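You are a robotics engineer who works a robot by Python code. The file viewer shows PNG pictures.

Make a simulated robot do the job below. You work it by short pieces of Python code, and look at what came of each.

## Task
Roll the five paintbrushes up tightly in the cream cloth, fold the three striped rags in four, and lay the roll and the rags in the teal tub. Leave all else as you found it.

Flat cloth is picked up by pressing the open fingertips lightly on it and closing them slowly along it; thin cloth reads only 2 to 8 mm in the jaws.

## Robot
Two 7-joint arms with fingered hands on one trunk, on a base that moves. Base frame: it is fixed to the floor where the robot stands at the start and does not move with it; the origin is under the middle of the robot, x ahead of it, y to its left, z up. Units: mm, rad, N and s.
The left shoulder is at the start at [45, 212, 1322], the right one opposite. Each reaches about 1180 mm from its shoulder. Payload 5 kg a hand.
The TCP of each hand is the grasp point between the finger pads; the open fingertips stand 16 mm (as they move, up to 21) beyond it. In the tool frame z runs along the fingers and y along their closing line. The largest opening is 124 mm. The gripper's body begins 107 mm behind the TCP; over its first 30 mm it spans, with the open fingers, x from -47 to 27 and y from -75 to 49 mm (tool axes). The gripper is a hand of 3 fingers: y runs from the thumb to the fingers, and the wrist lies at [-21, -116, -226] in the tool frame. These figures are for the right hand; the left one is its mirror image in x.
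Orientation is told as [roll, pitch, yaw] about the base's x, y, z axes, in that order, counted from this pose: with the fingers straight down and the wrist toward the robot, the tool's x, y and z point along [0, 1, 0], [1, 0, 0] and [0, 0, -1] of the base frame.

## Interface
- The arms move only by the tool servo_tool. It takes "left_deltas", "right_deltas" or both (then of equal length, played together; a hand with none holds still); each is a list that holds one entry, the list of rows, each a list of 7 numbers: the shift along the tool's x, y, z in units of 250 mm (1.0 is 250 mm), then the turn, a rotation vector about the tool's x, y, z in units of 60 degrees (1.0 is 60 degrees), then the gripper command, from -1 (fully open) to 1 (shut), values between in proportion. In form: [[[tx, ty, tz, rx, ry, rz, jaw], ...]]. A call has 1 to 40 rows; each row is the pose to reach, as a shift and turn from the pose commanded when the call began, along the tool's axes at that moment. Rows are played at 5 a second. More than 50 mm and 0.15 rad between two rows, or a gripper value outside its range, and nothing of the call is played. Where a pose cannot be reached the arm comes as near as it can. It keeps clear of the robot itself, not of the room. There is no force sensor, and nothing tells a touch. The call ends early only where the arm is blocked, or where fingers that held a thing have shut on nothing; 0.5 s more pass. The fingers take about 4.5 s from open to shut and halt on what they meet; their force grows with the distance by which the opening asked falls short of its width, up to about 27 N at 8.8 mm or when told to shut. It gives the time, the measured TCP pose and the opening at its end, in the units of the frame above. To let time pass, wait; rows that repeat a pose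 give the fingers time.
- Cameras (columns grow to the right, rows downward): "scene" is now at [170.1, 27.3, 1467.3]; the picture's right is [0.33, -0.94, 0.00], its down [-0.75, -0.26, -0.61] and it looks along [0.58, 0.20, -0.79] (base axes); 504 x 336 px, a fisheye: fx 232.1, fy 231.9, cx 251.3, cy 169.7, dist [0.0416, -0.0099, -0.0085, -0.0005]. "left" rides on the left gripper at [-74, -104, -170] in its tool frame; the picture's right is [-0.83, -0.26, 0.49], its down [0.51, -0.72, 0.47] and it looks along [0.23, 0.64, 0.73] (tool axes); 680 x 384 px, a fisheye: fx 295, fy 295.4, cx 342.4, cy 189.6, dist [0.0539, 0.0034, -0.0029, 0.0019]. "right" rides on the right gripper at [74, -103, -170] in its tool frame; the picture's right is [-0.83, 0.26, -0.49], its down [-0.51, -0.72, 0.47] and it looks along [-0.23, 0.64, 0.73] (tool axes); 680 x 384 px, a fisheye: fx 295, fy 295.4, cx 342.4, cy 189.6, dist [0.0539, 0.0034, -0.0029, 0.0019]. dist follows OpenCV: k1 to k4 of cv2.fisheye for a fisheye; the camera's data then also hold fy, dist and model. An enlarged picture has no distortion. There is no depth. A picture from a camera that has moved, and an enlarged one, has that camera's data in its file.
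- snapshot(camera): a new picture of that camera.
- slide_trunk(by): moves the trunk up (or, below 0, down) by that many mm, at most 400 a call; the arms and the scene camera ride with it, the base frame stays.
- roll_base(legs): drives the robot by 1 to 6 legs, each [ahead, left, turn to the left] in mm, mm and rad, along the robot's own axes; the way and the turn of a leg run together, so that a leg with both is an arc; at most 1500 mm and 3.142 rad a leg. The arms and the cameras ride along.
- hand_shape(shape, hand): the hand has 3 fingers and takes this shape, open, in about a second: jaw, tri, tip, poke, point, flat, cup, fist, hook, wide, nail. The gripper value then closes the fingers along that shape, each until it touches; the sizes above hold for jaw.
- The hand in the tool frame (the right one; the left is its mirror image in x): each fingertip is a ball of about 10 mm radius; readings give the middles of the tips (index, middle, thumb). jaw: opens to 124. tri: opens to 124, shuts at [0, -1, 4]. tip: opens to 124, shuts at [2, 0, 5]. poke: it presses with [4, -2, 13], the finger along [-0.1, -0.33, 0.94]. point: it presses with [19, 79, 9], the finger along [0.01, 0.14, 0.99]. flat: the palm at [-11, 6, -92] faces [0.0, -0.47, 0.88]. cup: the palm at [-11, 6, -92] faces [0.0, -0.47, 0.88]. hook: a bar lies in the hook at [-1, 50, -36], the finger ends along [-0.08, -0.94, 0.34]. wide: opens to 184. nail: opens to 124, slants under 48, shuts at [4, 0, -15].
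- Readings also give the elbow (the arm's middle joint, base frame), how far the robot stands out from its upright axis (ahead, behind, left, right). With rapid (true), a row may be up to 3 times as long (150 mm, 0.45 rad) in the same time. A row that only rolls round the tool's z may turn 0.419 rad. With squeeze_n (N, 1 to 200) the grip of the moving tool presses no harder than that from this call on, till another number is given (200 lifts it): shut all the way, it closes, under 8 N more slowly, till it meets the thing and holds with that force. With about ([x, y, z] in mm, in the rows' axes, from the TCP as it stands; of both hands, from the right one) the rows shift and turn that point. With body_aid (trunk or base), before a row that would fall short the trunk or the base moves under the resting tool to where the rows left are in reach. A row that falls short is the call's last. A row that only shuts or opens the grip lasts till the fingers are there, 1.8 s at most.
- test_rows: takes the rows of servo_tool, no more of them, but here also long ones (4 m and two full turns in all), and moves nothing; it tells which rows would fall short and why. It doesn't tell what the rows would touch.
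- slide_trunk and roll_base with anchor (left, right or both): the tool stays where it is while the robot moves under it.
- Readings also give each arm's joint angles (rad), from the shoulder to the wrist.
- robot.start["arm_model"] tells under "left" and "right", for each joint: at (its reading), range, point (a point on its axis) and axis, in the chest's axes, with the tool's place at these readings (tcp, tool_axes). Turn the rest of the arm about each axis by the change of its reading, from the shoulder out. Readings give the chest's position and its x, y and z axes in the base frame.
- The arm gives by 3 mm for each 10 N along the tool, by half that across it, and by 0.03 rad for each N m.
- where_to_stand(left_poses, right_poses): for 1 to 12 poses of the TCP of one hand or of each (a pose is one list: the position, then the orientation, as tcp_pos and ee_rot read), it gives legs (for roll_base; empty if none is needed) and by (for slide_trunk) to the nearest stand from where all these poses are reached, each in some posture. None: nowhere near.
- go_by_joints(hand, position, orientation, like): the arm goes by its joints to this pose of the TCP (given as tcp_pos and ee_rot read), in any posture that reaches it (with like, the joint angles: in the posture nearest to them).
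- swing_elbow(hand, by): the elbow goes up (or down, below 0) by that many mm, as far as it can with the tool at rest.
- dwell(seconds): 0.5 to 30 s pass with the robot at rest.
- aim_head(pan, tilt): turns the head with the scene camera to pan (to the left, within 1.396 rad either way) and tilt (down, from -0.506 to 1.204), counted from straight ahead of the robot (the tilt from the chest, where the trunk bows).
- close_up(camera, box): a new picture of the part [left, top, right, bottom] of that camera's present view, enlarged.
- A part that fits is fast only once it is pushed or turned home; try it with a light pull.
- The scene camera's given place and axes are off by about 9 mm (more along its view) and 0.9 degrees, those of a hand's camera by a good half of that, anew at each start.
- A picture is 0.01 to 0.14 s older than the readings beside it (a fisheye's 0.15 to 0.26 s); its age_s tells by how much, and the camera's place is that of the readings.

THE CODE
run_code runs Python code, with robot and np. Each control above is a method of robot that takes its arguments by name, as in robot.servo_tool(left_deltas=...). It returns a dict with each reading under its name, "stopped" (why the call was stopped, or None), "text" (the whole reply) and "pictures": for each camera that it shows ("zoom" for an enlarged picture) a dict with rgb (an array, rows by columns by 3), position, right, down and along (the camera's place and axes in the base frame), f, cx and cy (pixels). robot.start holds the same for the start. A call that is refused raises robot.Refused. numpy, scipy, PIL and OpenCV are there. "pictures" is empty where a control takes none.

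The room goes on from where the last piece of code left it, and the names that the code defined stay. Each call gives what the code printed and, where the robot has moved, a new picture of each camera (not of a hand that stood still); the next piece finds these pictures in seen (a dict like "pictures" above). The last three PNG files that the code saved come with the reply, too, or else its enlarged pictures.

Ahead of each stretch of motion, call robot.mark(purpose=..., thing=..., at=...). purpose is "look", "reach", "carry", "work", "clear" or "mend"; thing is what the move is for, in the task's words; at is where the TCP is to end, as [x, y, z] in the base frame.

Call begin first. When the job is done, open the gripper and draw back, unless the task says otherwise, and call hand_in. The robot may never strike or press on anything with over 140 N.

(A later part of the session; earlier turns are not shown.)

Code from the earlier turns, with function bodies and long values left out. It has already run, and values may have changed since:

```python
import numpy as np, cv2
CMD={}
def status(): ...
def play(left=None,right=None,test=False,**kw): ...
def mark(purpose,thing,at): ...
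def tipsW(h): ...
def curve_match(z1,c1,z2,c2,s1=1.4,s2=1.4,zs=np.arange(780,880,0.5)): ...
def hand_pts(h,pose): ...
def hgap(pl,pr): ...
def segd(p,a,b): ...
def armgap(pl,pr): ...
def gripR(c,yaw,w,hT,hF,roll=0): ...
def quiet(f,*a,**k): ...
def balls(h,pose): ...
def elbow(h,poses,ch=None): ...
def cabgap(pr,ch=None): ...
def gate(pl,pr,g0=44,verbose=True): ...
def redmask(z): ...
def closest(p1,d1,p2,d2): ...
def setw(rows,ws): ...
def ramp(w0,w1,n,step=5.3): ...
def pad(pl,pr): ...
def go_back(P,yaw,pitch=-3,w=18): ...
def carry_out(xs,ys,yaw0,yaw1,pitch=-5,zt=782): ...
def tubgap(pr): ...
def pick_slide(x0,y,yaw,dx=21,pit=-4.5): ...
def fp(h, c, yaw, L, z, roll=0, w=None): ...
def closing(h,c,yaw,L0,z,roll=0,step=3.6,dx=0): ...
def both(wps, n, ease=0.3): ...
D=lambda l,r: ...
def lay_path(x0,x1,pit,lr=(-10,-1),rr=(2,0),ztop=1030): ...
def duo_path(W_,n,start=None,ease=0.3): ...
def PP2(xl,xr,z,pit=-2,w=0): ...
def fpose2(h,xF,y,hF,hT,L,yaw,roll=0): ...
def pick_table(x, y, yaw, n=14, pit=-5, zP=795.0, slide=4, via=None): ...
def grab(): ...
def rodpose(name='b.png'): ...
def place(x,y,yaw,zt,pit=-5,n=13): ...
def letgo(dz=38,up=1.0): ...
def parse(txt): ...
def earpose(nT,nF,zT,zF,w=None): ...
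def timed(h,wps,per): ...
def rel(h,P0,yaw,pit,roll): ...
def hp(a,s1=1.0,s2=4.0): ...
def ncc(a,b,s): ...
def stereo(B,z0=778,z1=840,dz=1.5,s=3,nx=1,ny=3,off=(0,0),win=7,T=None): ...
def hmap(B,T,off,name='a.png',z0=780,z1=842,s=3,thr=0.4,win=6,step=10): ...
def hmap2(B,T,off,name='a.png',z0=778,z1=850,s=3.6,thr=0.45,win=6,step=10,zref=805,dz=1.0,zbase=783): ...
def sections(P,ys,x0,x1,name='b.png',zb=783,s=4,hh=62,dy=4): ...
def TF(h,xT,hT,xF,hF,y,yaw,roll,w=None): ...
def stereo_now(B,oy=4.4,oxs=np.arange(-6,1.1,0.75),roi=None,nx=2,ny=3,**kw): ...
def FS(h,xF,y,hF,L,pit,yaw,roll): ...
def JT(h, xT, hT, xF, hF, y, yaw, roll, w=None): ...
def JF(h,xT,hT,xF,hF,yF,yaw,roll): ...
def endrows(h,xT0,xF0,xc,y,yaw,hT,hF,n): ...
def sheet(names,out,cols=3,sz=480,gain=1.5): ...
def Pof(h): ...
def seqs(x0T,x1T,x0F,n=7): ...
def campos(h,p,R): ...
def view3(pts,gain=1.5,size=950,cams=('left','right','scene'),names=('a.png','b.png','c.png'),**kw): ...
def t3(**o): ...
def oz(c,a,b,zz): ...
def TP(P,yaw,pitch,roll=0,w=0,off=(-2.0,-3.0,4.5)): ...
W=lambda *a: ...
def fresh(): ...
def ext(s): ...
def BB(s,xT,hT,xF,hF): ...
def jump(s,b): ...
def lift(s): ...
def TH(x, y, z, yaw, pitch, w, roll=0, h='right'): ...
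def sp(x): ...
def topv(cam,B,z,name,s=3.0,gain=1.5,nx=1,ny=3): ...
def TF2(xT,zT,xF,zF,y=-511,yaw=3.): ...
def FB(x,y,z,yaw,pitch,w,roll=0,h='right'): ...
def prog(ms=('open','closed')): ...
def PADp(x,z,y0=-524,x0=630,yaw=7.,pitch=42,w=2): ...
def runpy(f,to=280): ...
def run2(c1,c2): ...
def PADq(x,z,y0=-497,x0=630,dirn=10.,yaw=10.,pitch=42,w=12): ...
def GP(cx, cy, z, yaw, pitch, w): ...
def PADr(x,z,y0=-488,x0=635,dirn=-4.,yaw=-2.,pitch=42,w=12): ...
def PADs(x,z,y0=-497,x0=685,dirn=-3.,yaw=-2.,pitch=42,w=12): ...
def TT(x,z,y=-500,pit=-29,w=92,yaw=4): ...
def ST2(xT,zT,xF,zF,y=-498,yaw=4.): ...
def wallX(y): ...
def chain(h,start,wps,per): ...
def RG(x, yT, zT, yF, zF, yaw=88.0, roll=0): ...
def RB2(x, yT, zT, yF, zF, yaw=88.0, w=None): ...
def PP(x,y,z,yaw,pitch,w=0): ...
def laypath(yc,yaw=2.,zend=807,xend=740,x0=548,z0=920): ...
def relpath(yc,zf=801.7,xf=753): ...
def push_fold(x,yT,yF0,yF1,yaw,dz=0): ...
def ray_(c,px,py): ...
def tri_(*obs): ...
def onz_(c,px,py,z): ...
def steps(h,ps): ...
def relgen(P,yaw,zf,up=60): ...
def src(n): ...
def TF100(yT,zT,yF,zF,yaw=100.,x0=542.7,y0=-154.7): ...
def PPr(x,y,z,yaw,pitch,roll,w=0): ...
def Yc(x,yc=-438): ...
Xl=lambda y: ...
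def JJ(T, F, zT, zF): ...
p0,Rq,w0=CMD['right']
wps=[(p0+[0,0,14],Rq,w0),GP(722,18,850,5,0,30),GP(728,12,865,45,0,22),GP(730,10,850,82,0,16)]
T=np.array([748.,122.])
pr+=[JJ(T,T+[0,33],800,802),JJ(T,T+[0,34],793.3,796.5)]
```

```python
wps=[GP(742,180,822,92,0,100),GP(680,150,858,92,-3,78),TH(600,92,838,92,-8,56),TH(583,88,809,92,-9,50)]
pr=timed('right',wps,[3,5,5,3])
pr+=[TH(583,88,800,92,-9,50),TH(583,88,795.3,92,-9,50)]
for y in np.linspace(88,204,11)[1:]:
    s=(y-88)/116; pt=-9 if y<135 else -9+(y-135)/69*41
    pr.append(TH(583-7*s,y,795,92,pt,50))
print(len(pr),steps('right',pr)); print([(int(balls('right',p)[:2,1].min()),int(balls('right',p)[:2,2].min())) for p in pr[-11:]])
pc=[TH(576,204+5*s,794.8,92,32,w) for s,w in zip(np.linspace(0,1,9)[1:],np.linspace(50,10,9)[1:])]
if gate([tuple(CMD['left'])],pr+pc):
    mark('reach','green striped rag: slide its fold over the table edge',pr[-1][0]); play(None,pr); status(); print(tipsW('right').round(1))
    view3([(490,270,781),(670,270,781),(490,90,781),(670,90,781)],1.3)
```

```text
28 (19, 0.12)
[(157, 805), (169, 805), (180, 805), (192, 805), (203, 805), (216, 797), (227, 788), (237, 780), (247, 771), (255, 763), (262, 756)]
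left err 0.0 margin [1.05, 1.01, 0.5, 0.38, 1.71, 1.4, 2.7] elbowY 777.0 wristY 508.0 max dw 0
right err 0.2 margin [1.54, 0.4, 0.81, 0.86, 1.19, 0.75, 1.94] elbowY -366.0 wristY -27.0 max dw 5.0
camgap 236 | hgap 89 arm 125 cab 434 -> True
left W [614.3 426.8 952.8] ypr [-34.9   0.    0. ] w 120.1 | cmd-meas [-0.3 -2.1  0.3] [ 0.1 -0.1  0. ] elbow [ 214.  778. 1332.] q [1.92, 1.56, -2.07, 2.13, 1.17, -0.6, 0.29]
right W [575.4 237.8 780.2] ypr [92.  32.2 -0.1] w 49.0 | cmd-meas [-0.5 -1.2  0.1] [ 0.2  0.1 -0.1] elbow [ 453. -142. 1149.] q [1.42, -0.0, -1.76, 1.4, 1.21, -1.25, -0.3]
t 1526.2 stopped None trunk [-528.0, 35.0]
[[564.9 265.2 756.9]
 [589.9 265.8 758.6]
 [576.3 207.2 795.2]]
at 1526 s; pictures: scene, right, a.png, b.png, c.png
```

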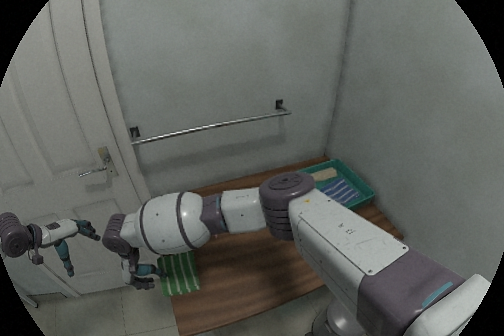

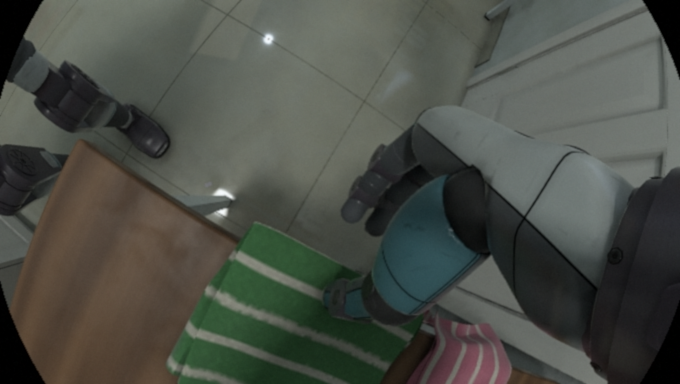

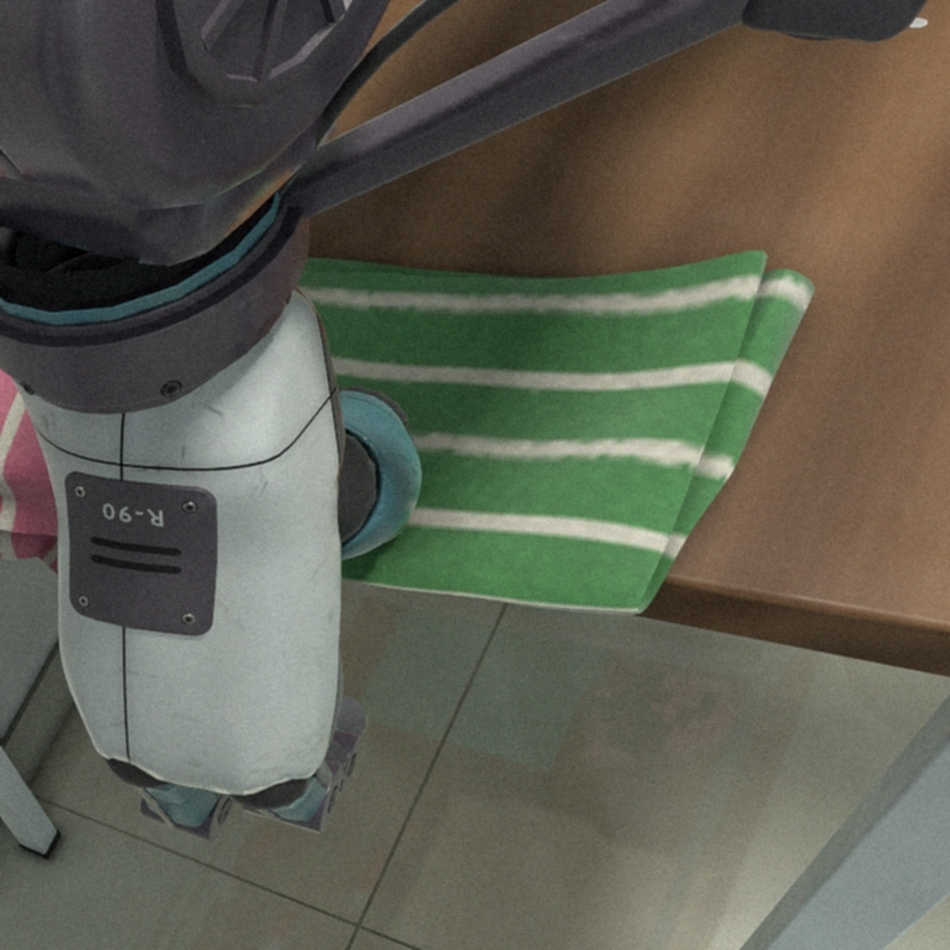

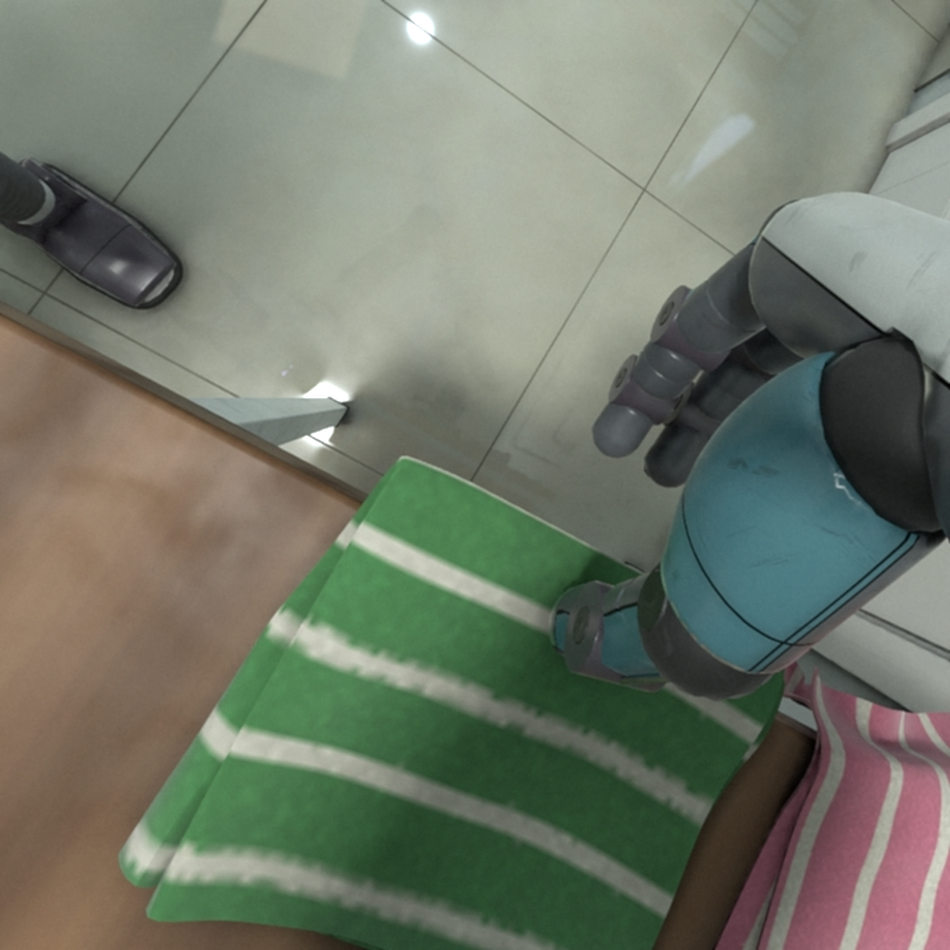

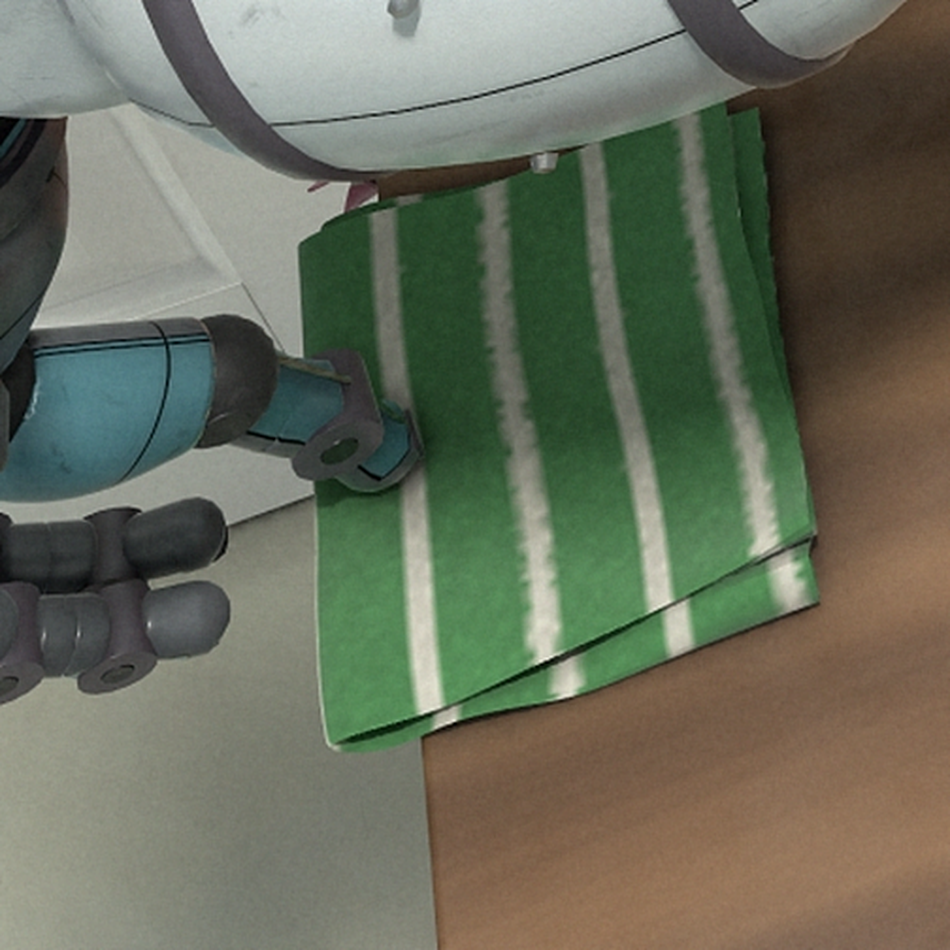

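```python
pr=[TH(576,201,801,92,32,50),TH(576,196,800,92,32,50),TH(576,195,795.2,92,32,50),TH(576,200,795,92,33,50),TH(576,204,795,92,34,48)]
pr+=[TH(576,204+5*s,794.8,92,34,w) for s,w in zip(np.linspace(0,1,9)[1:],np.linspace(48,10,9)[1:])]
pr+=[(pr[-1][0],pr[-1][1],5),(pr[-1][0],pr[-1][1],0),(pr[-1][0],pr[-1][1],0)]
if gate([tuple(CMD['left'])],pr):
    mark('reach','green striped rag',pr[-1][0]); play(None,pr,squeeze_n=15); status(); print(tipsW('right').round(1))
    view3([(490,270,781),(670,270,781),(490,90,781),(670,90,781)],1.3,cams=('right','scene'))
```

```text
left err 0.0 margin [1.05, 1.01, 0.5, 0.38, 1.71, 1.4, 2.7] elbowY 777.0 wristY 508.0 max dw 0
right err 0.1 margin [1.53, 0.39, 0.8, 1.09, 1.64, 0.72, 2.7] elbowY -153.0 wristY 250.0 max dw 5.0
camgap 232 | hgap 82 arm 118 cab 597 -> True
left W [614.1 426.8 952.7] ypr [-34.9   0.    0. ] w 120.1 | cmd-meas [-0.1 -2.2  0.4] [ 0.1 -0.1  0. ] elbow [ 213.  778. 1331.] q [1.92, 1.56, -2.06, 2.13, 1.17, -0.6, 0.29]
right W [575.7 225.2 789.8] ypr [92.  34.1 -0.1] w 3.6 | cmd-meas [-0.2 -1.3 -0.5] [ 0.1  0.1 -0.1] elbow [ 458. -148. 1158.] q [1.44, 0.01, -1.77, 1.42, 1.22, -1.28, -0.29]
t 1530.6 stopped None trunk [-528.0, 35.0]
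[[566.4 229.3 782.4]
 [591.9 230.8 781.6]
 [575.7 213.5 794.4]]
at 1531 s; pictures: scene, right, a.png, b.png
```

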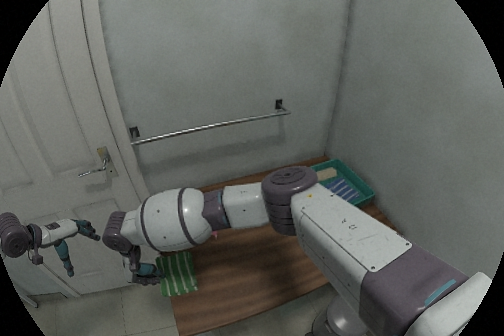

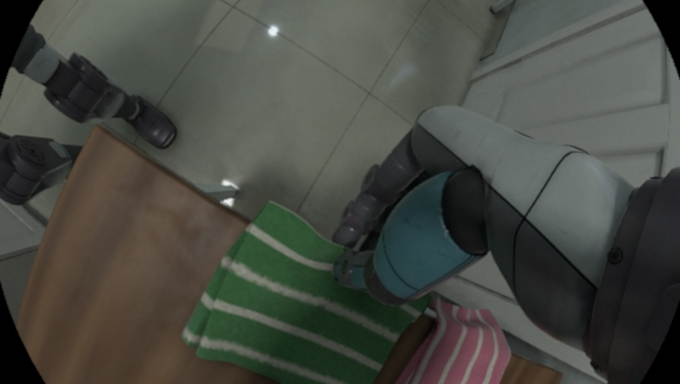

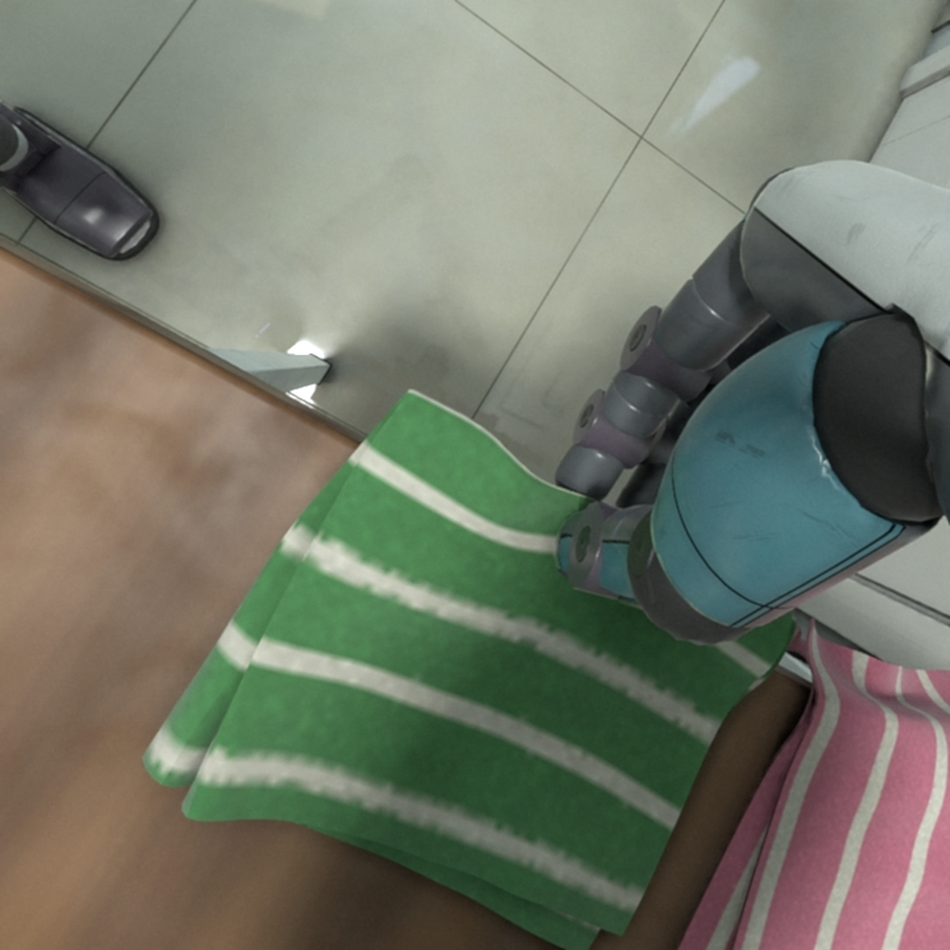

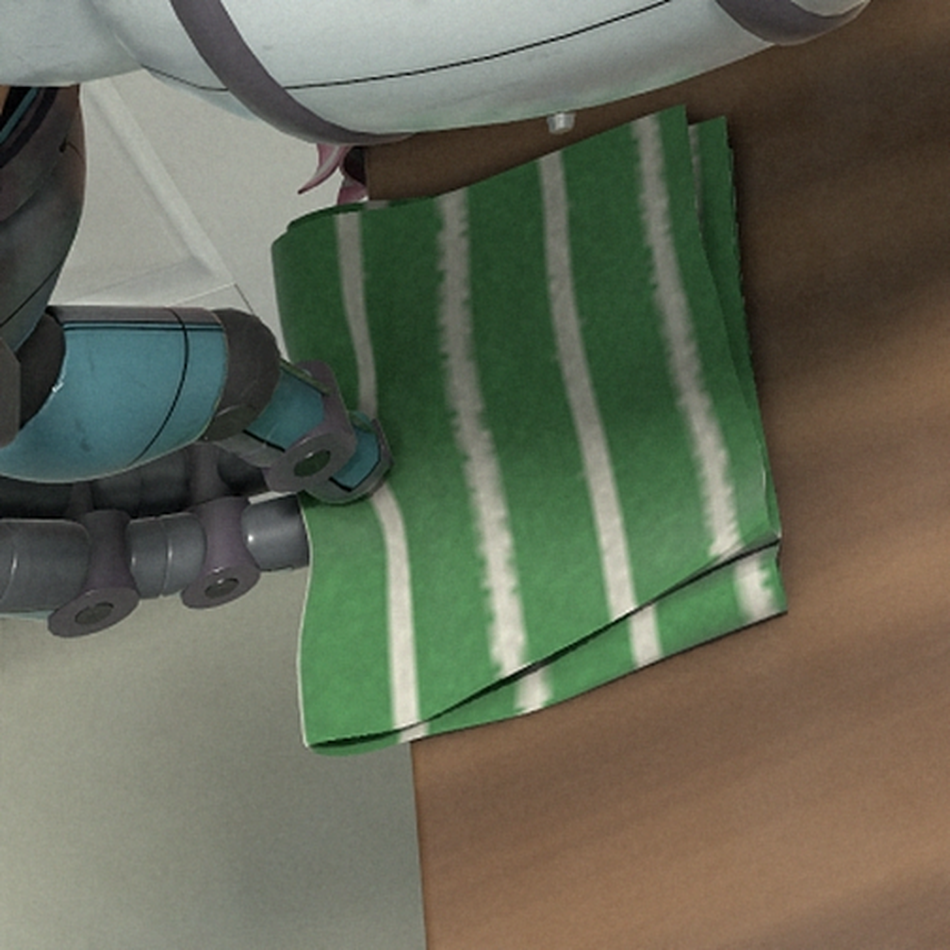

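```python
wps=[PP(575,214,812,92,30),PP(572,170,880,90,14),PP(575,95,945,84,4),PP(590,10,975,72,2)]
pr=timed('right',wps,[2,4,4,4]); print(steps('right',pr))
if gate([tuple(CMD['left'])],pr):
    mark('carry','green striped rag',pr[-1][0]); play(None,pr); status()
    view3([(500,70,985),(680,70,985),(500,-50,985),(680,-50,985),(500,70,830),(680,-50,830)],1.3)
```

```text
(26, 0.078)
left err 0.0 margin [1.05, 1.01, 0.5, 0.38, 1.7, 1.4, 2.7] elbowY 778.0 wristY 508.0 max dw 0
right err 0.0 margin [1.5, 0.44, 0.82, 0.56, 1.41, 0.74, 2.61] elbowY -456.0 wristY -99.0 max dw 0.0
camgap 236 | hgap 104 arm 141 cab 498 -> True
left W [614.1 426.6 952.8] ypr [-34.9   0.    0. ] w 120.1 | cmd-meas [-0.  -2.   0.3] [ 0.1 -0.1  0. ] elbow [ 213.  778. 1332.] q [1.92, 1.56, -2.07, 2.13, 1.17, -0.6, 0.29]
right W [590.9  10.8 979.2] ypr [72.2  2.2 -0.2] w 0.0 | cmd-meas [-0.8 -0.6  0.2] [ 0.3  0.1 -0.2] elbow [ 316. -454. 1213.] q [1.46, 0.73, -1.41, 1.95, 1.45, -1.0, -0.29]
t 1533.9 stopped None trunk [-528.0, 35.0]
at 1536 s; pictures: scene, right, a.png, b.png, c.png
```

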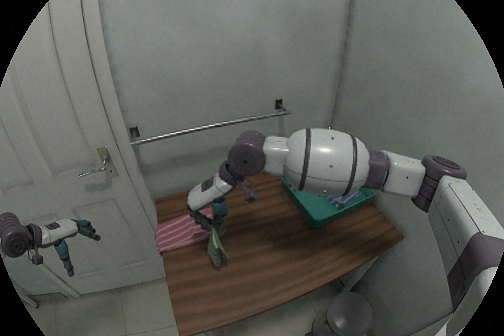

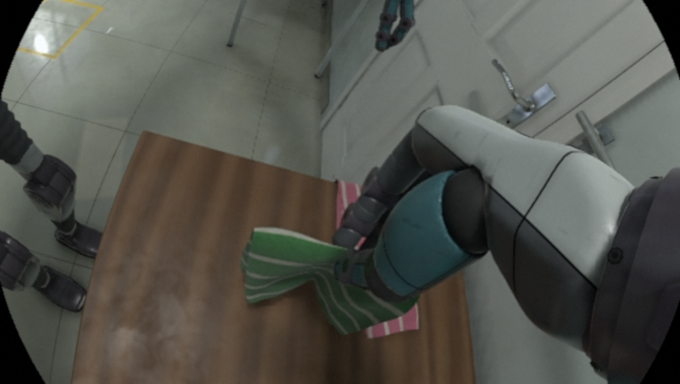

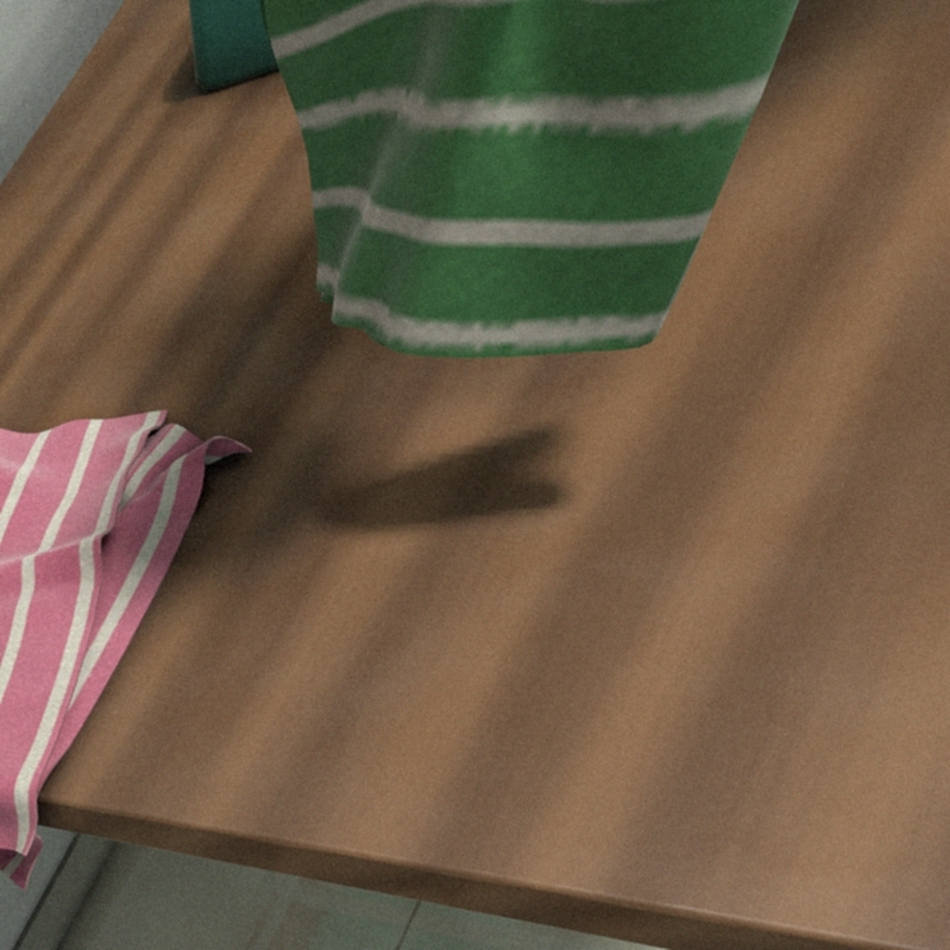

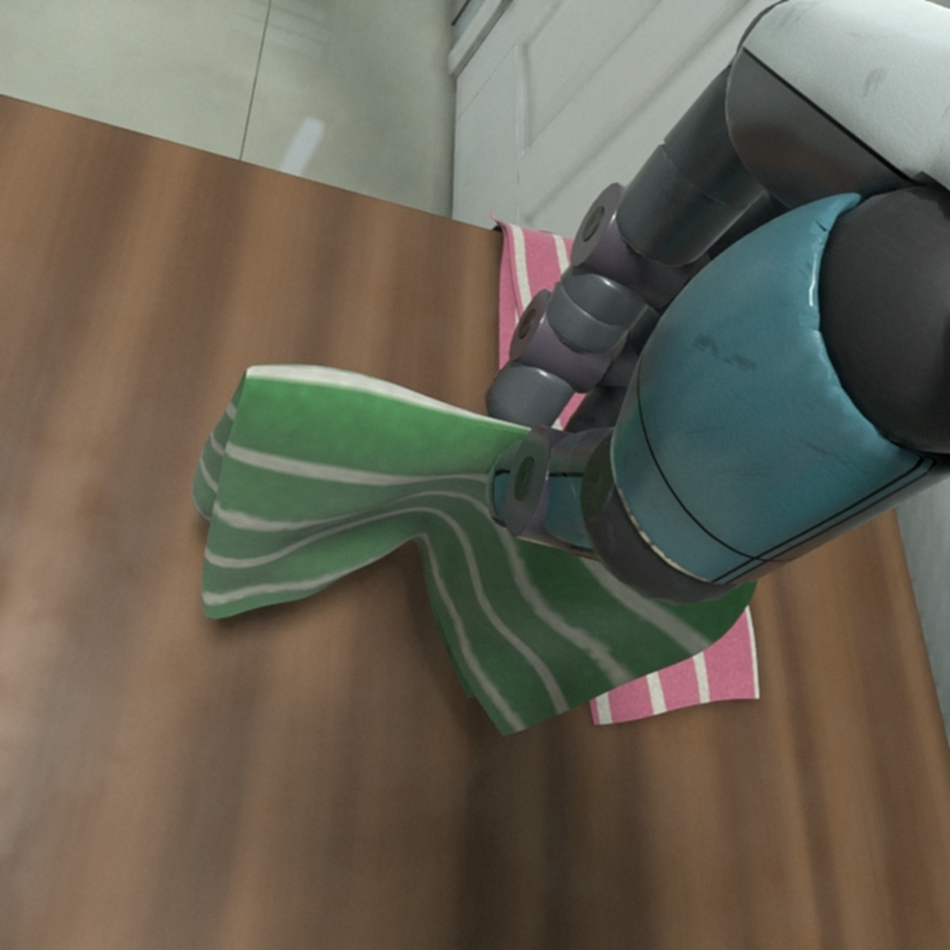

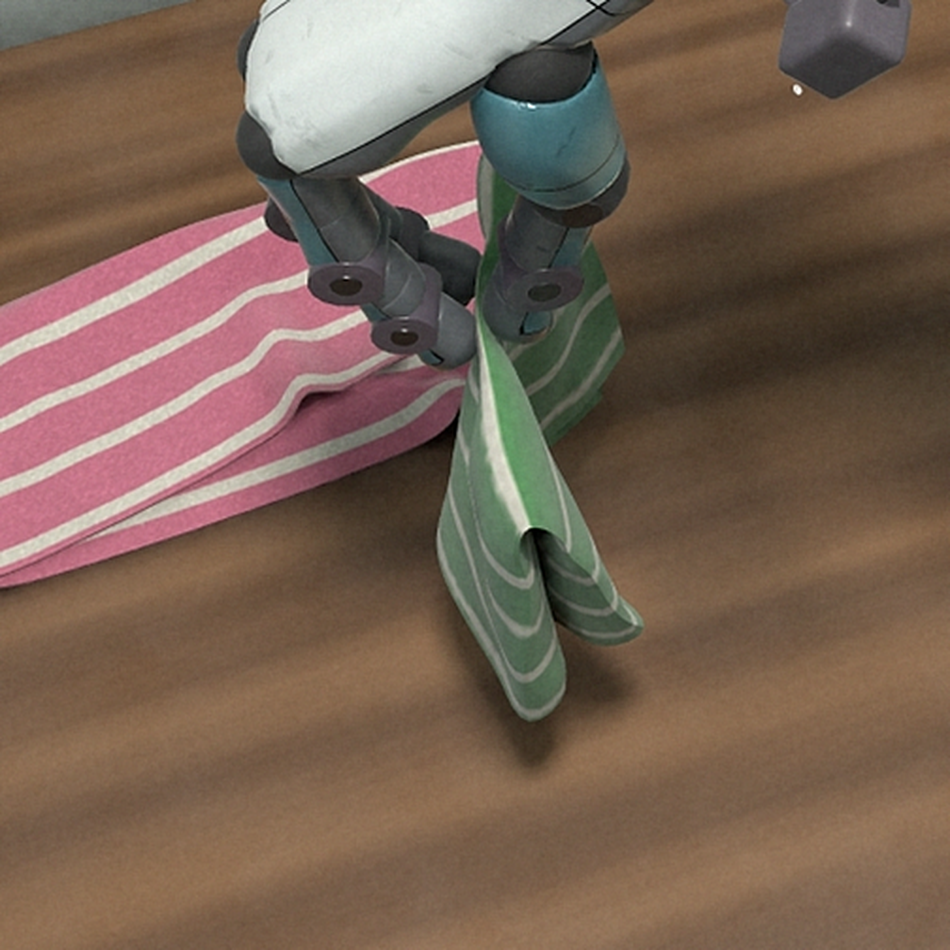

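```python
yc=-443
wps=[PP(585,-130,988,48,3),PP(522,yc+158,985,14,8),PP(515,yc+33,950,4,10)]+laypath(yc)
pr=timed('right',wps,[5,7,4,3,4,4,4,4]); print(len(pr),steps('right',pr))
ok=gate([tuple(CMD['left'])],pr)
if ok:
    mark('carry','green striped rag: lay it in the teal tub',pr[-1][0]); play(None,pr); status()
    view3([(570,-340,790),(820,-340,790),(570,-540,790),(820,-540,790)],1.5,cams=('right','scene'))
```

```text
35 (35, 0.092)
left err 0.0 margin [1.05, 1.01, 0.5, 0.38, 1.7, 1.4, 2.7] elbowY 777.0 wristY 508.0 max dw 0
right err 0.3 margin [1.52, 1.12, 1.15, 0.35, 1.44, 0.78, 2.48] elbowY -581.0 wristY -470.0 max dw 0.0
camgap 505 | hgap 336 arm 534 cab 433 -> False
at 1536 s; pictures: none, as the robot has not moved
```

```python
mark('carry','green striped rag: lay it in the teal tub',pr[-1][0]); play(None,pr); status()
view3([(570,-340,790),(820,-340,790),(570,-540,790),(820,-540,790)],1.5,cams=('right','scene'))
```

```text
left W [614.4 426.8 952.9] ypr [-34.9   0.    0. ] w 120.1 | cmd-meas [-0.4 -2.1  0.2] [ 0.1 -0.1  0. ] elbow [ 214.  778. 1332.] q [1.92, 1.56, -2.07, 2.13, 1.17, -0.6, 0.29]
right W [ 743.1 -439.6  811.1] ypr [ 2.  25.8 -0. ] w 0.0 | cmd-meas [-1.1 -0.8 -0.1] [-0.   0.2 -0. ] elbow [ 314. -448. 1193.] q [1.4, 0.72, -1.41, 0.94, 1.38, -1.1, 0.02]
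t 1543.4 stopped None trunk [-528.0, 35.0]
at 1543 s; pictures: scene, right, a.png, b.png
```

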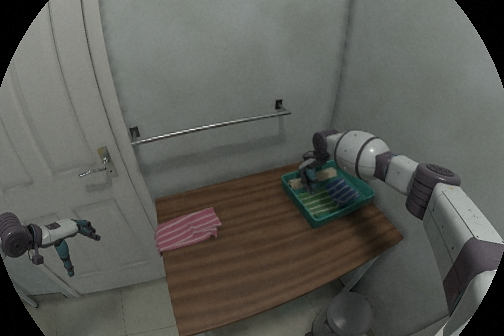

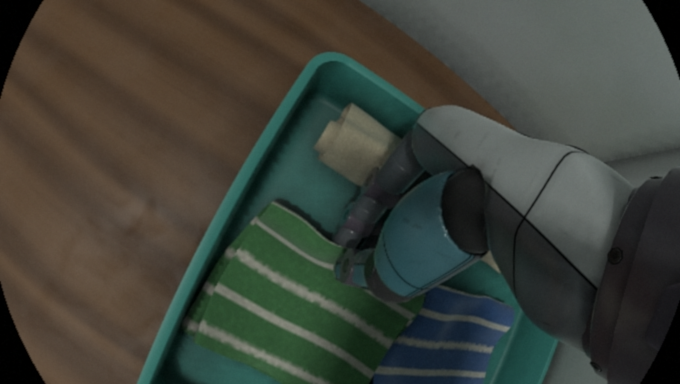

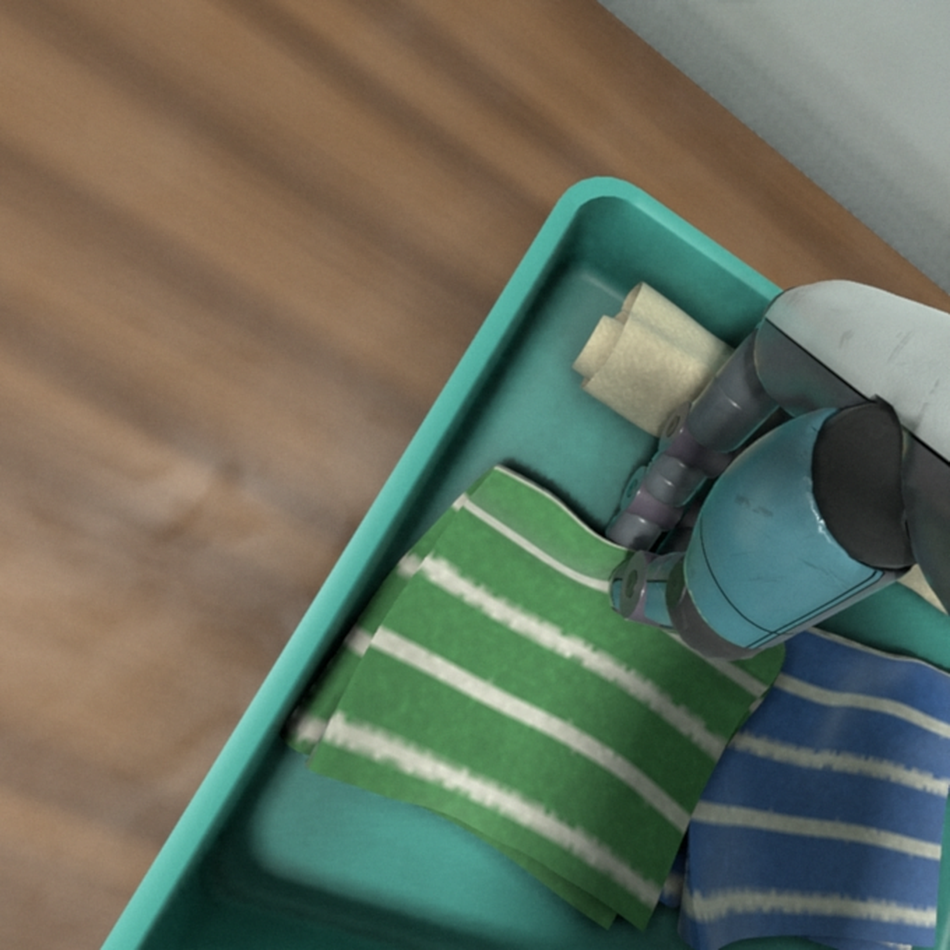

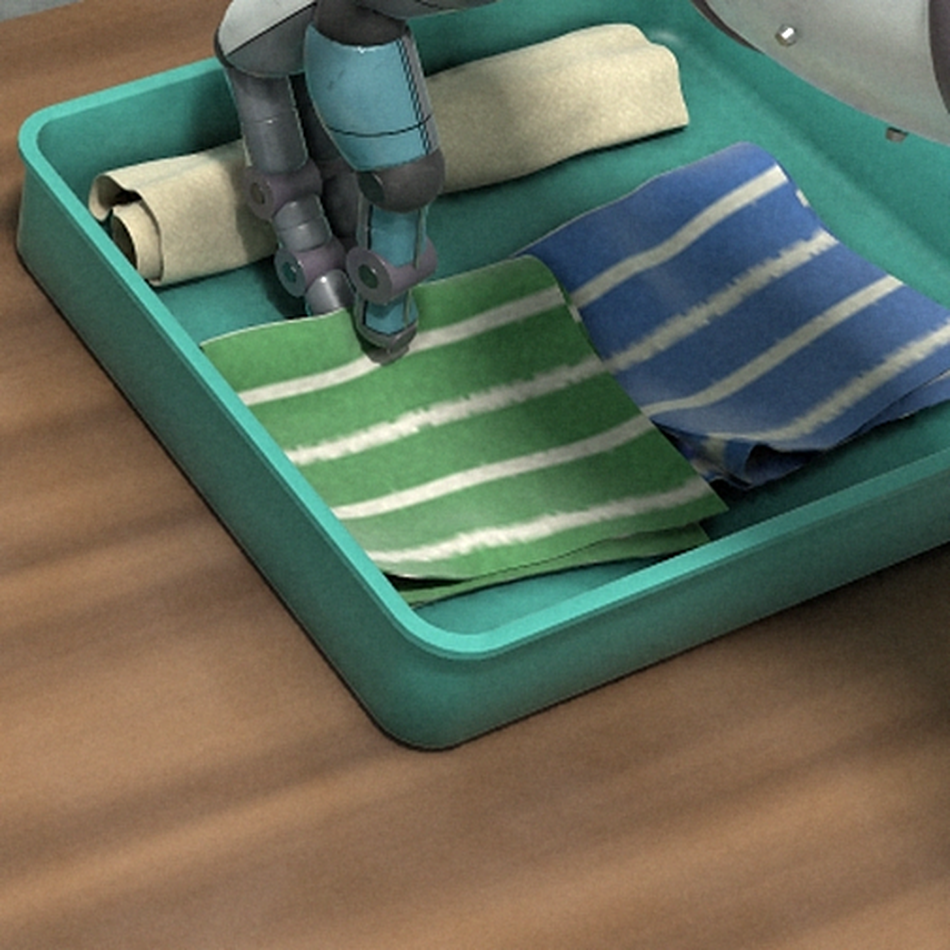

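```python
CMD['right'][2]=3
rp=[FB(751,yc+4,802.3,2,24,16),FB(762,yc+5,805,2,16,28),FB(770,yc+5,819,2,9,38),FB(768,yc+10,862,2,4,42)]
wps=rp+[GP(745,-330,915,-5,2,44),GP(735,-110,900,-22,0,44),GP(733,40,862,-36,0,44)]
pr=timed('right',wps,[3,3,3,3,5,6,5]); print(len(pr),steps('right',pr))
if gate([tuple(CMD['left'])],pr):
    mark('clear','green striped rag; on to the pink one',pr[-1][0]); play(None,pr); status()
    view3([(570,-340,790),(860,-340,790),(570,-680,790),(860,-680,790)],1.5,cams=('scene',))
    view3([(660,130,781),(820,130,781),(660,-40,781),(820,-40,781)],1.4,cams=('left','right'),names=('b.png','c.png'))
```

```text
28 (39, 0.053)
left err 0.0 margin [1.05, 1.01, 0.5, 0.38, 1.71, 1.4, 2.7] elbowY 777.0 wristY 508.0 max dw 0
right err 0.2 margin [1.57, 0.71, 1.16, 0.75, 1.49, 0.35, 1.32] elbowY -523.0 wristY -461.0 max dw 4.3
camgap 345 | hgap 219 arm 290 cab 433 -> True
left W [614.1 426.2 953.1] ypr [-34.9   0.    0. ] w 120.1 | cmd-meas [-0.1 -1.5  0. ] [ 0.1 -0.1  0. ] elbow [ 214.  778. 1332.] q [1.92, 1.56, -2.06, 2.13, 1.17, -0.6, 0.29]
right W [734.4  42.2 866.8] ypr [-35.9   0.1  -0. ] w 44.1 | cmd-meas [-0.3 -0.9  0.4] [-0.1 -0.1 -0.1] elbow [ 393. -282. 1106.] q [1.28, 0.31, -1.4, 1.61, 0.41, -1.66, 1.67]
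t 1549.5 stopped None trunk [-528.0, 35.0]
at 1550 s; pictures: scene, right, a.png, b.png, c.png
```

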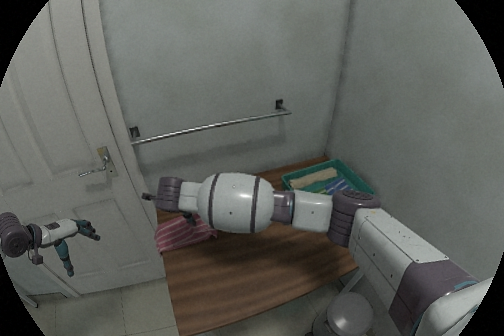

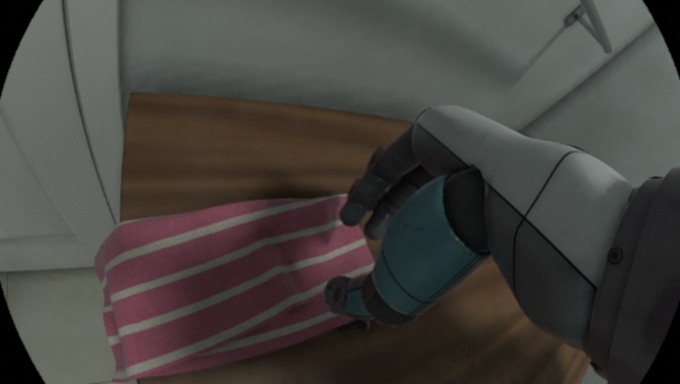

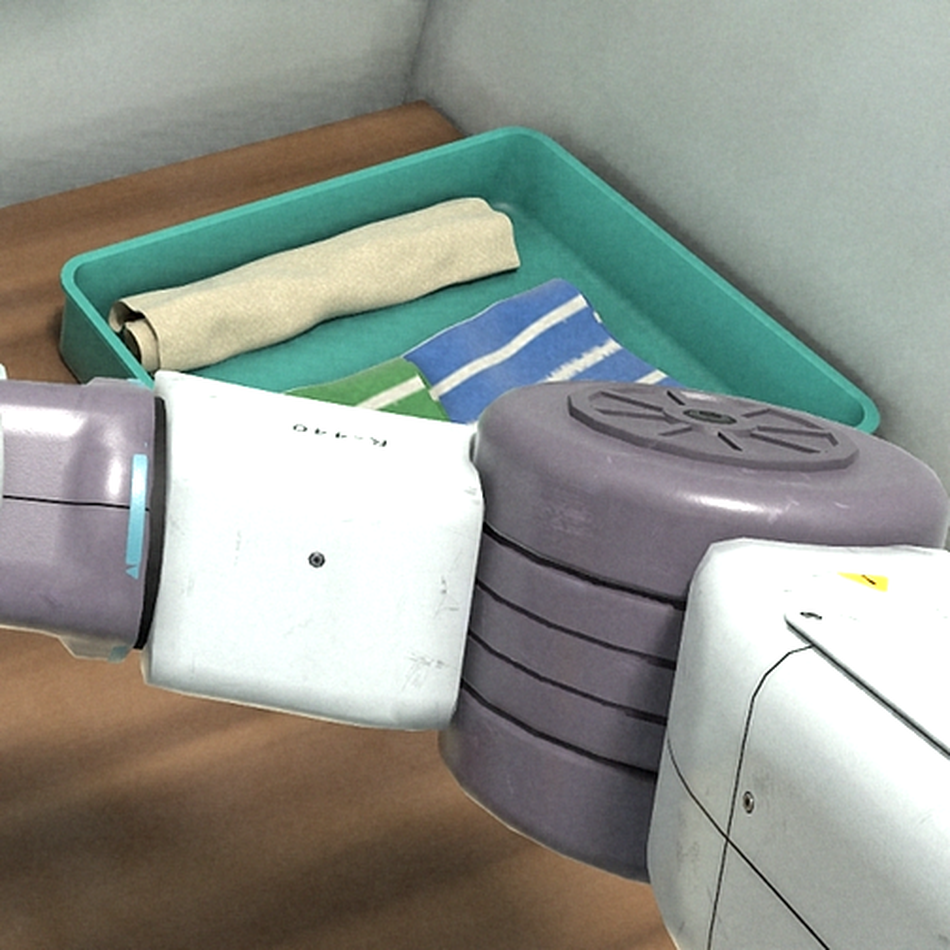

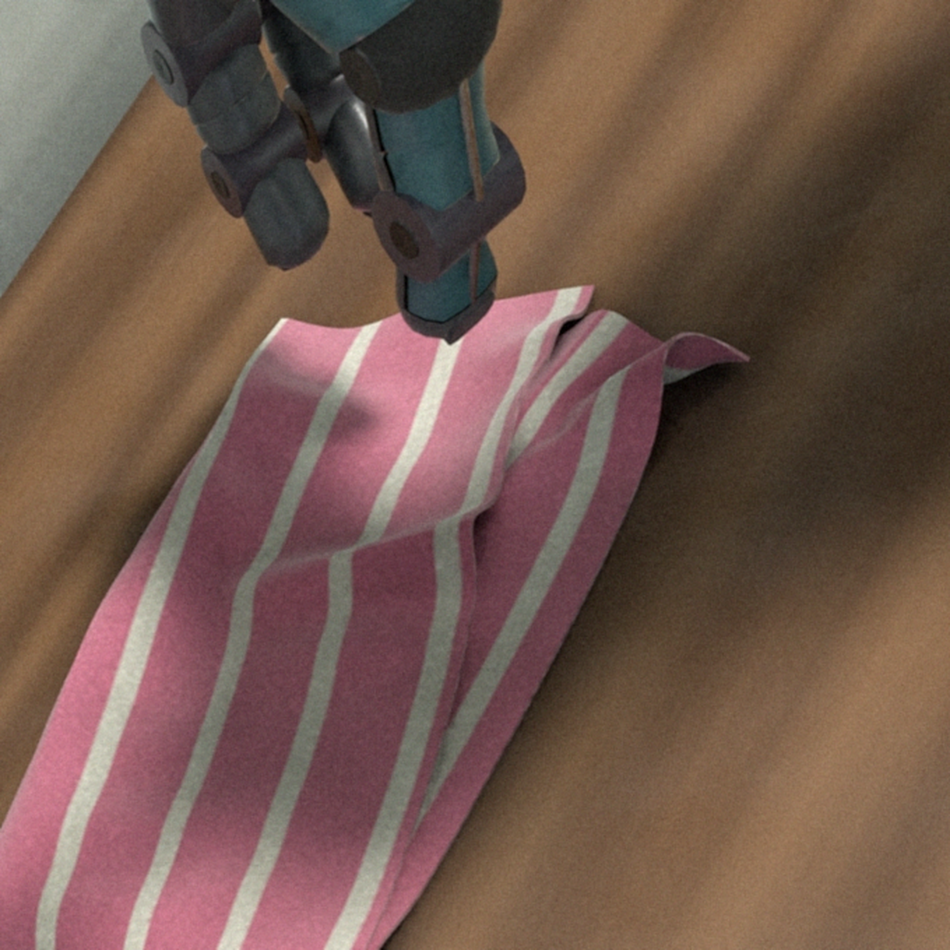

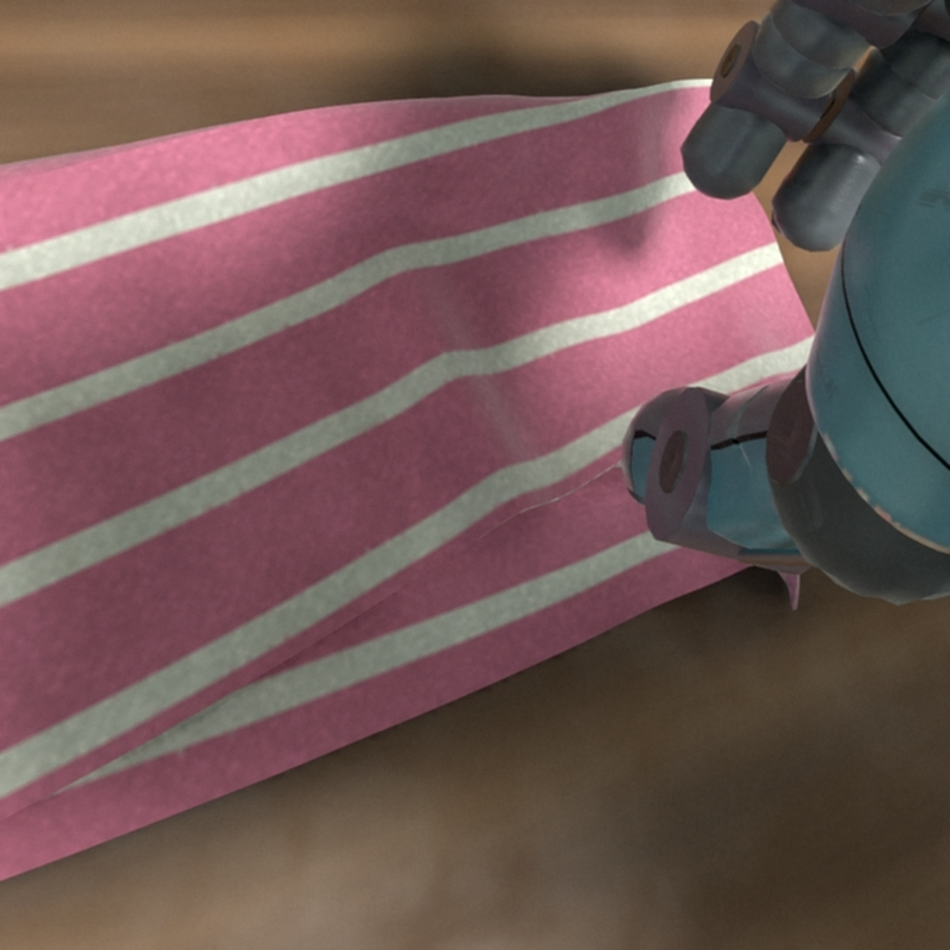

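```python
topv('left',(650,900,-110,270),783,'a.png',s=2.6,gain=1.4)
topv('scene',(650,900,-110,270),783,'b.png',s=2.6,gain=1.4)
view3([(660,60,781),(760,60,781),(660,-40,781),(760,-40,781)],1.5,cams=('scene',),names=('c.png',))
```

```text
at 1550 s; pictures: a.png, b.png, c.png
```

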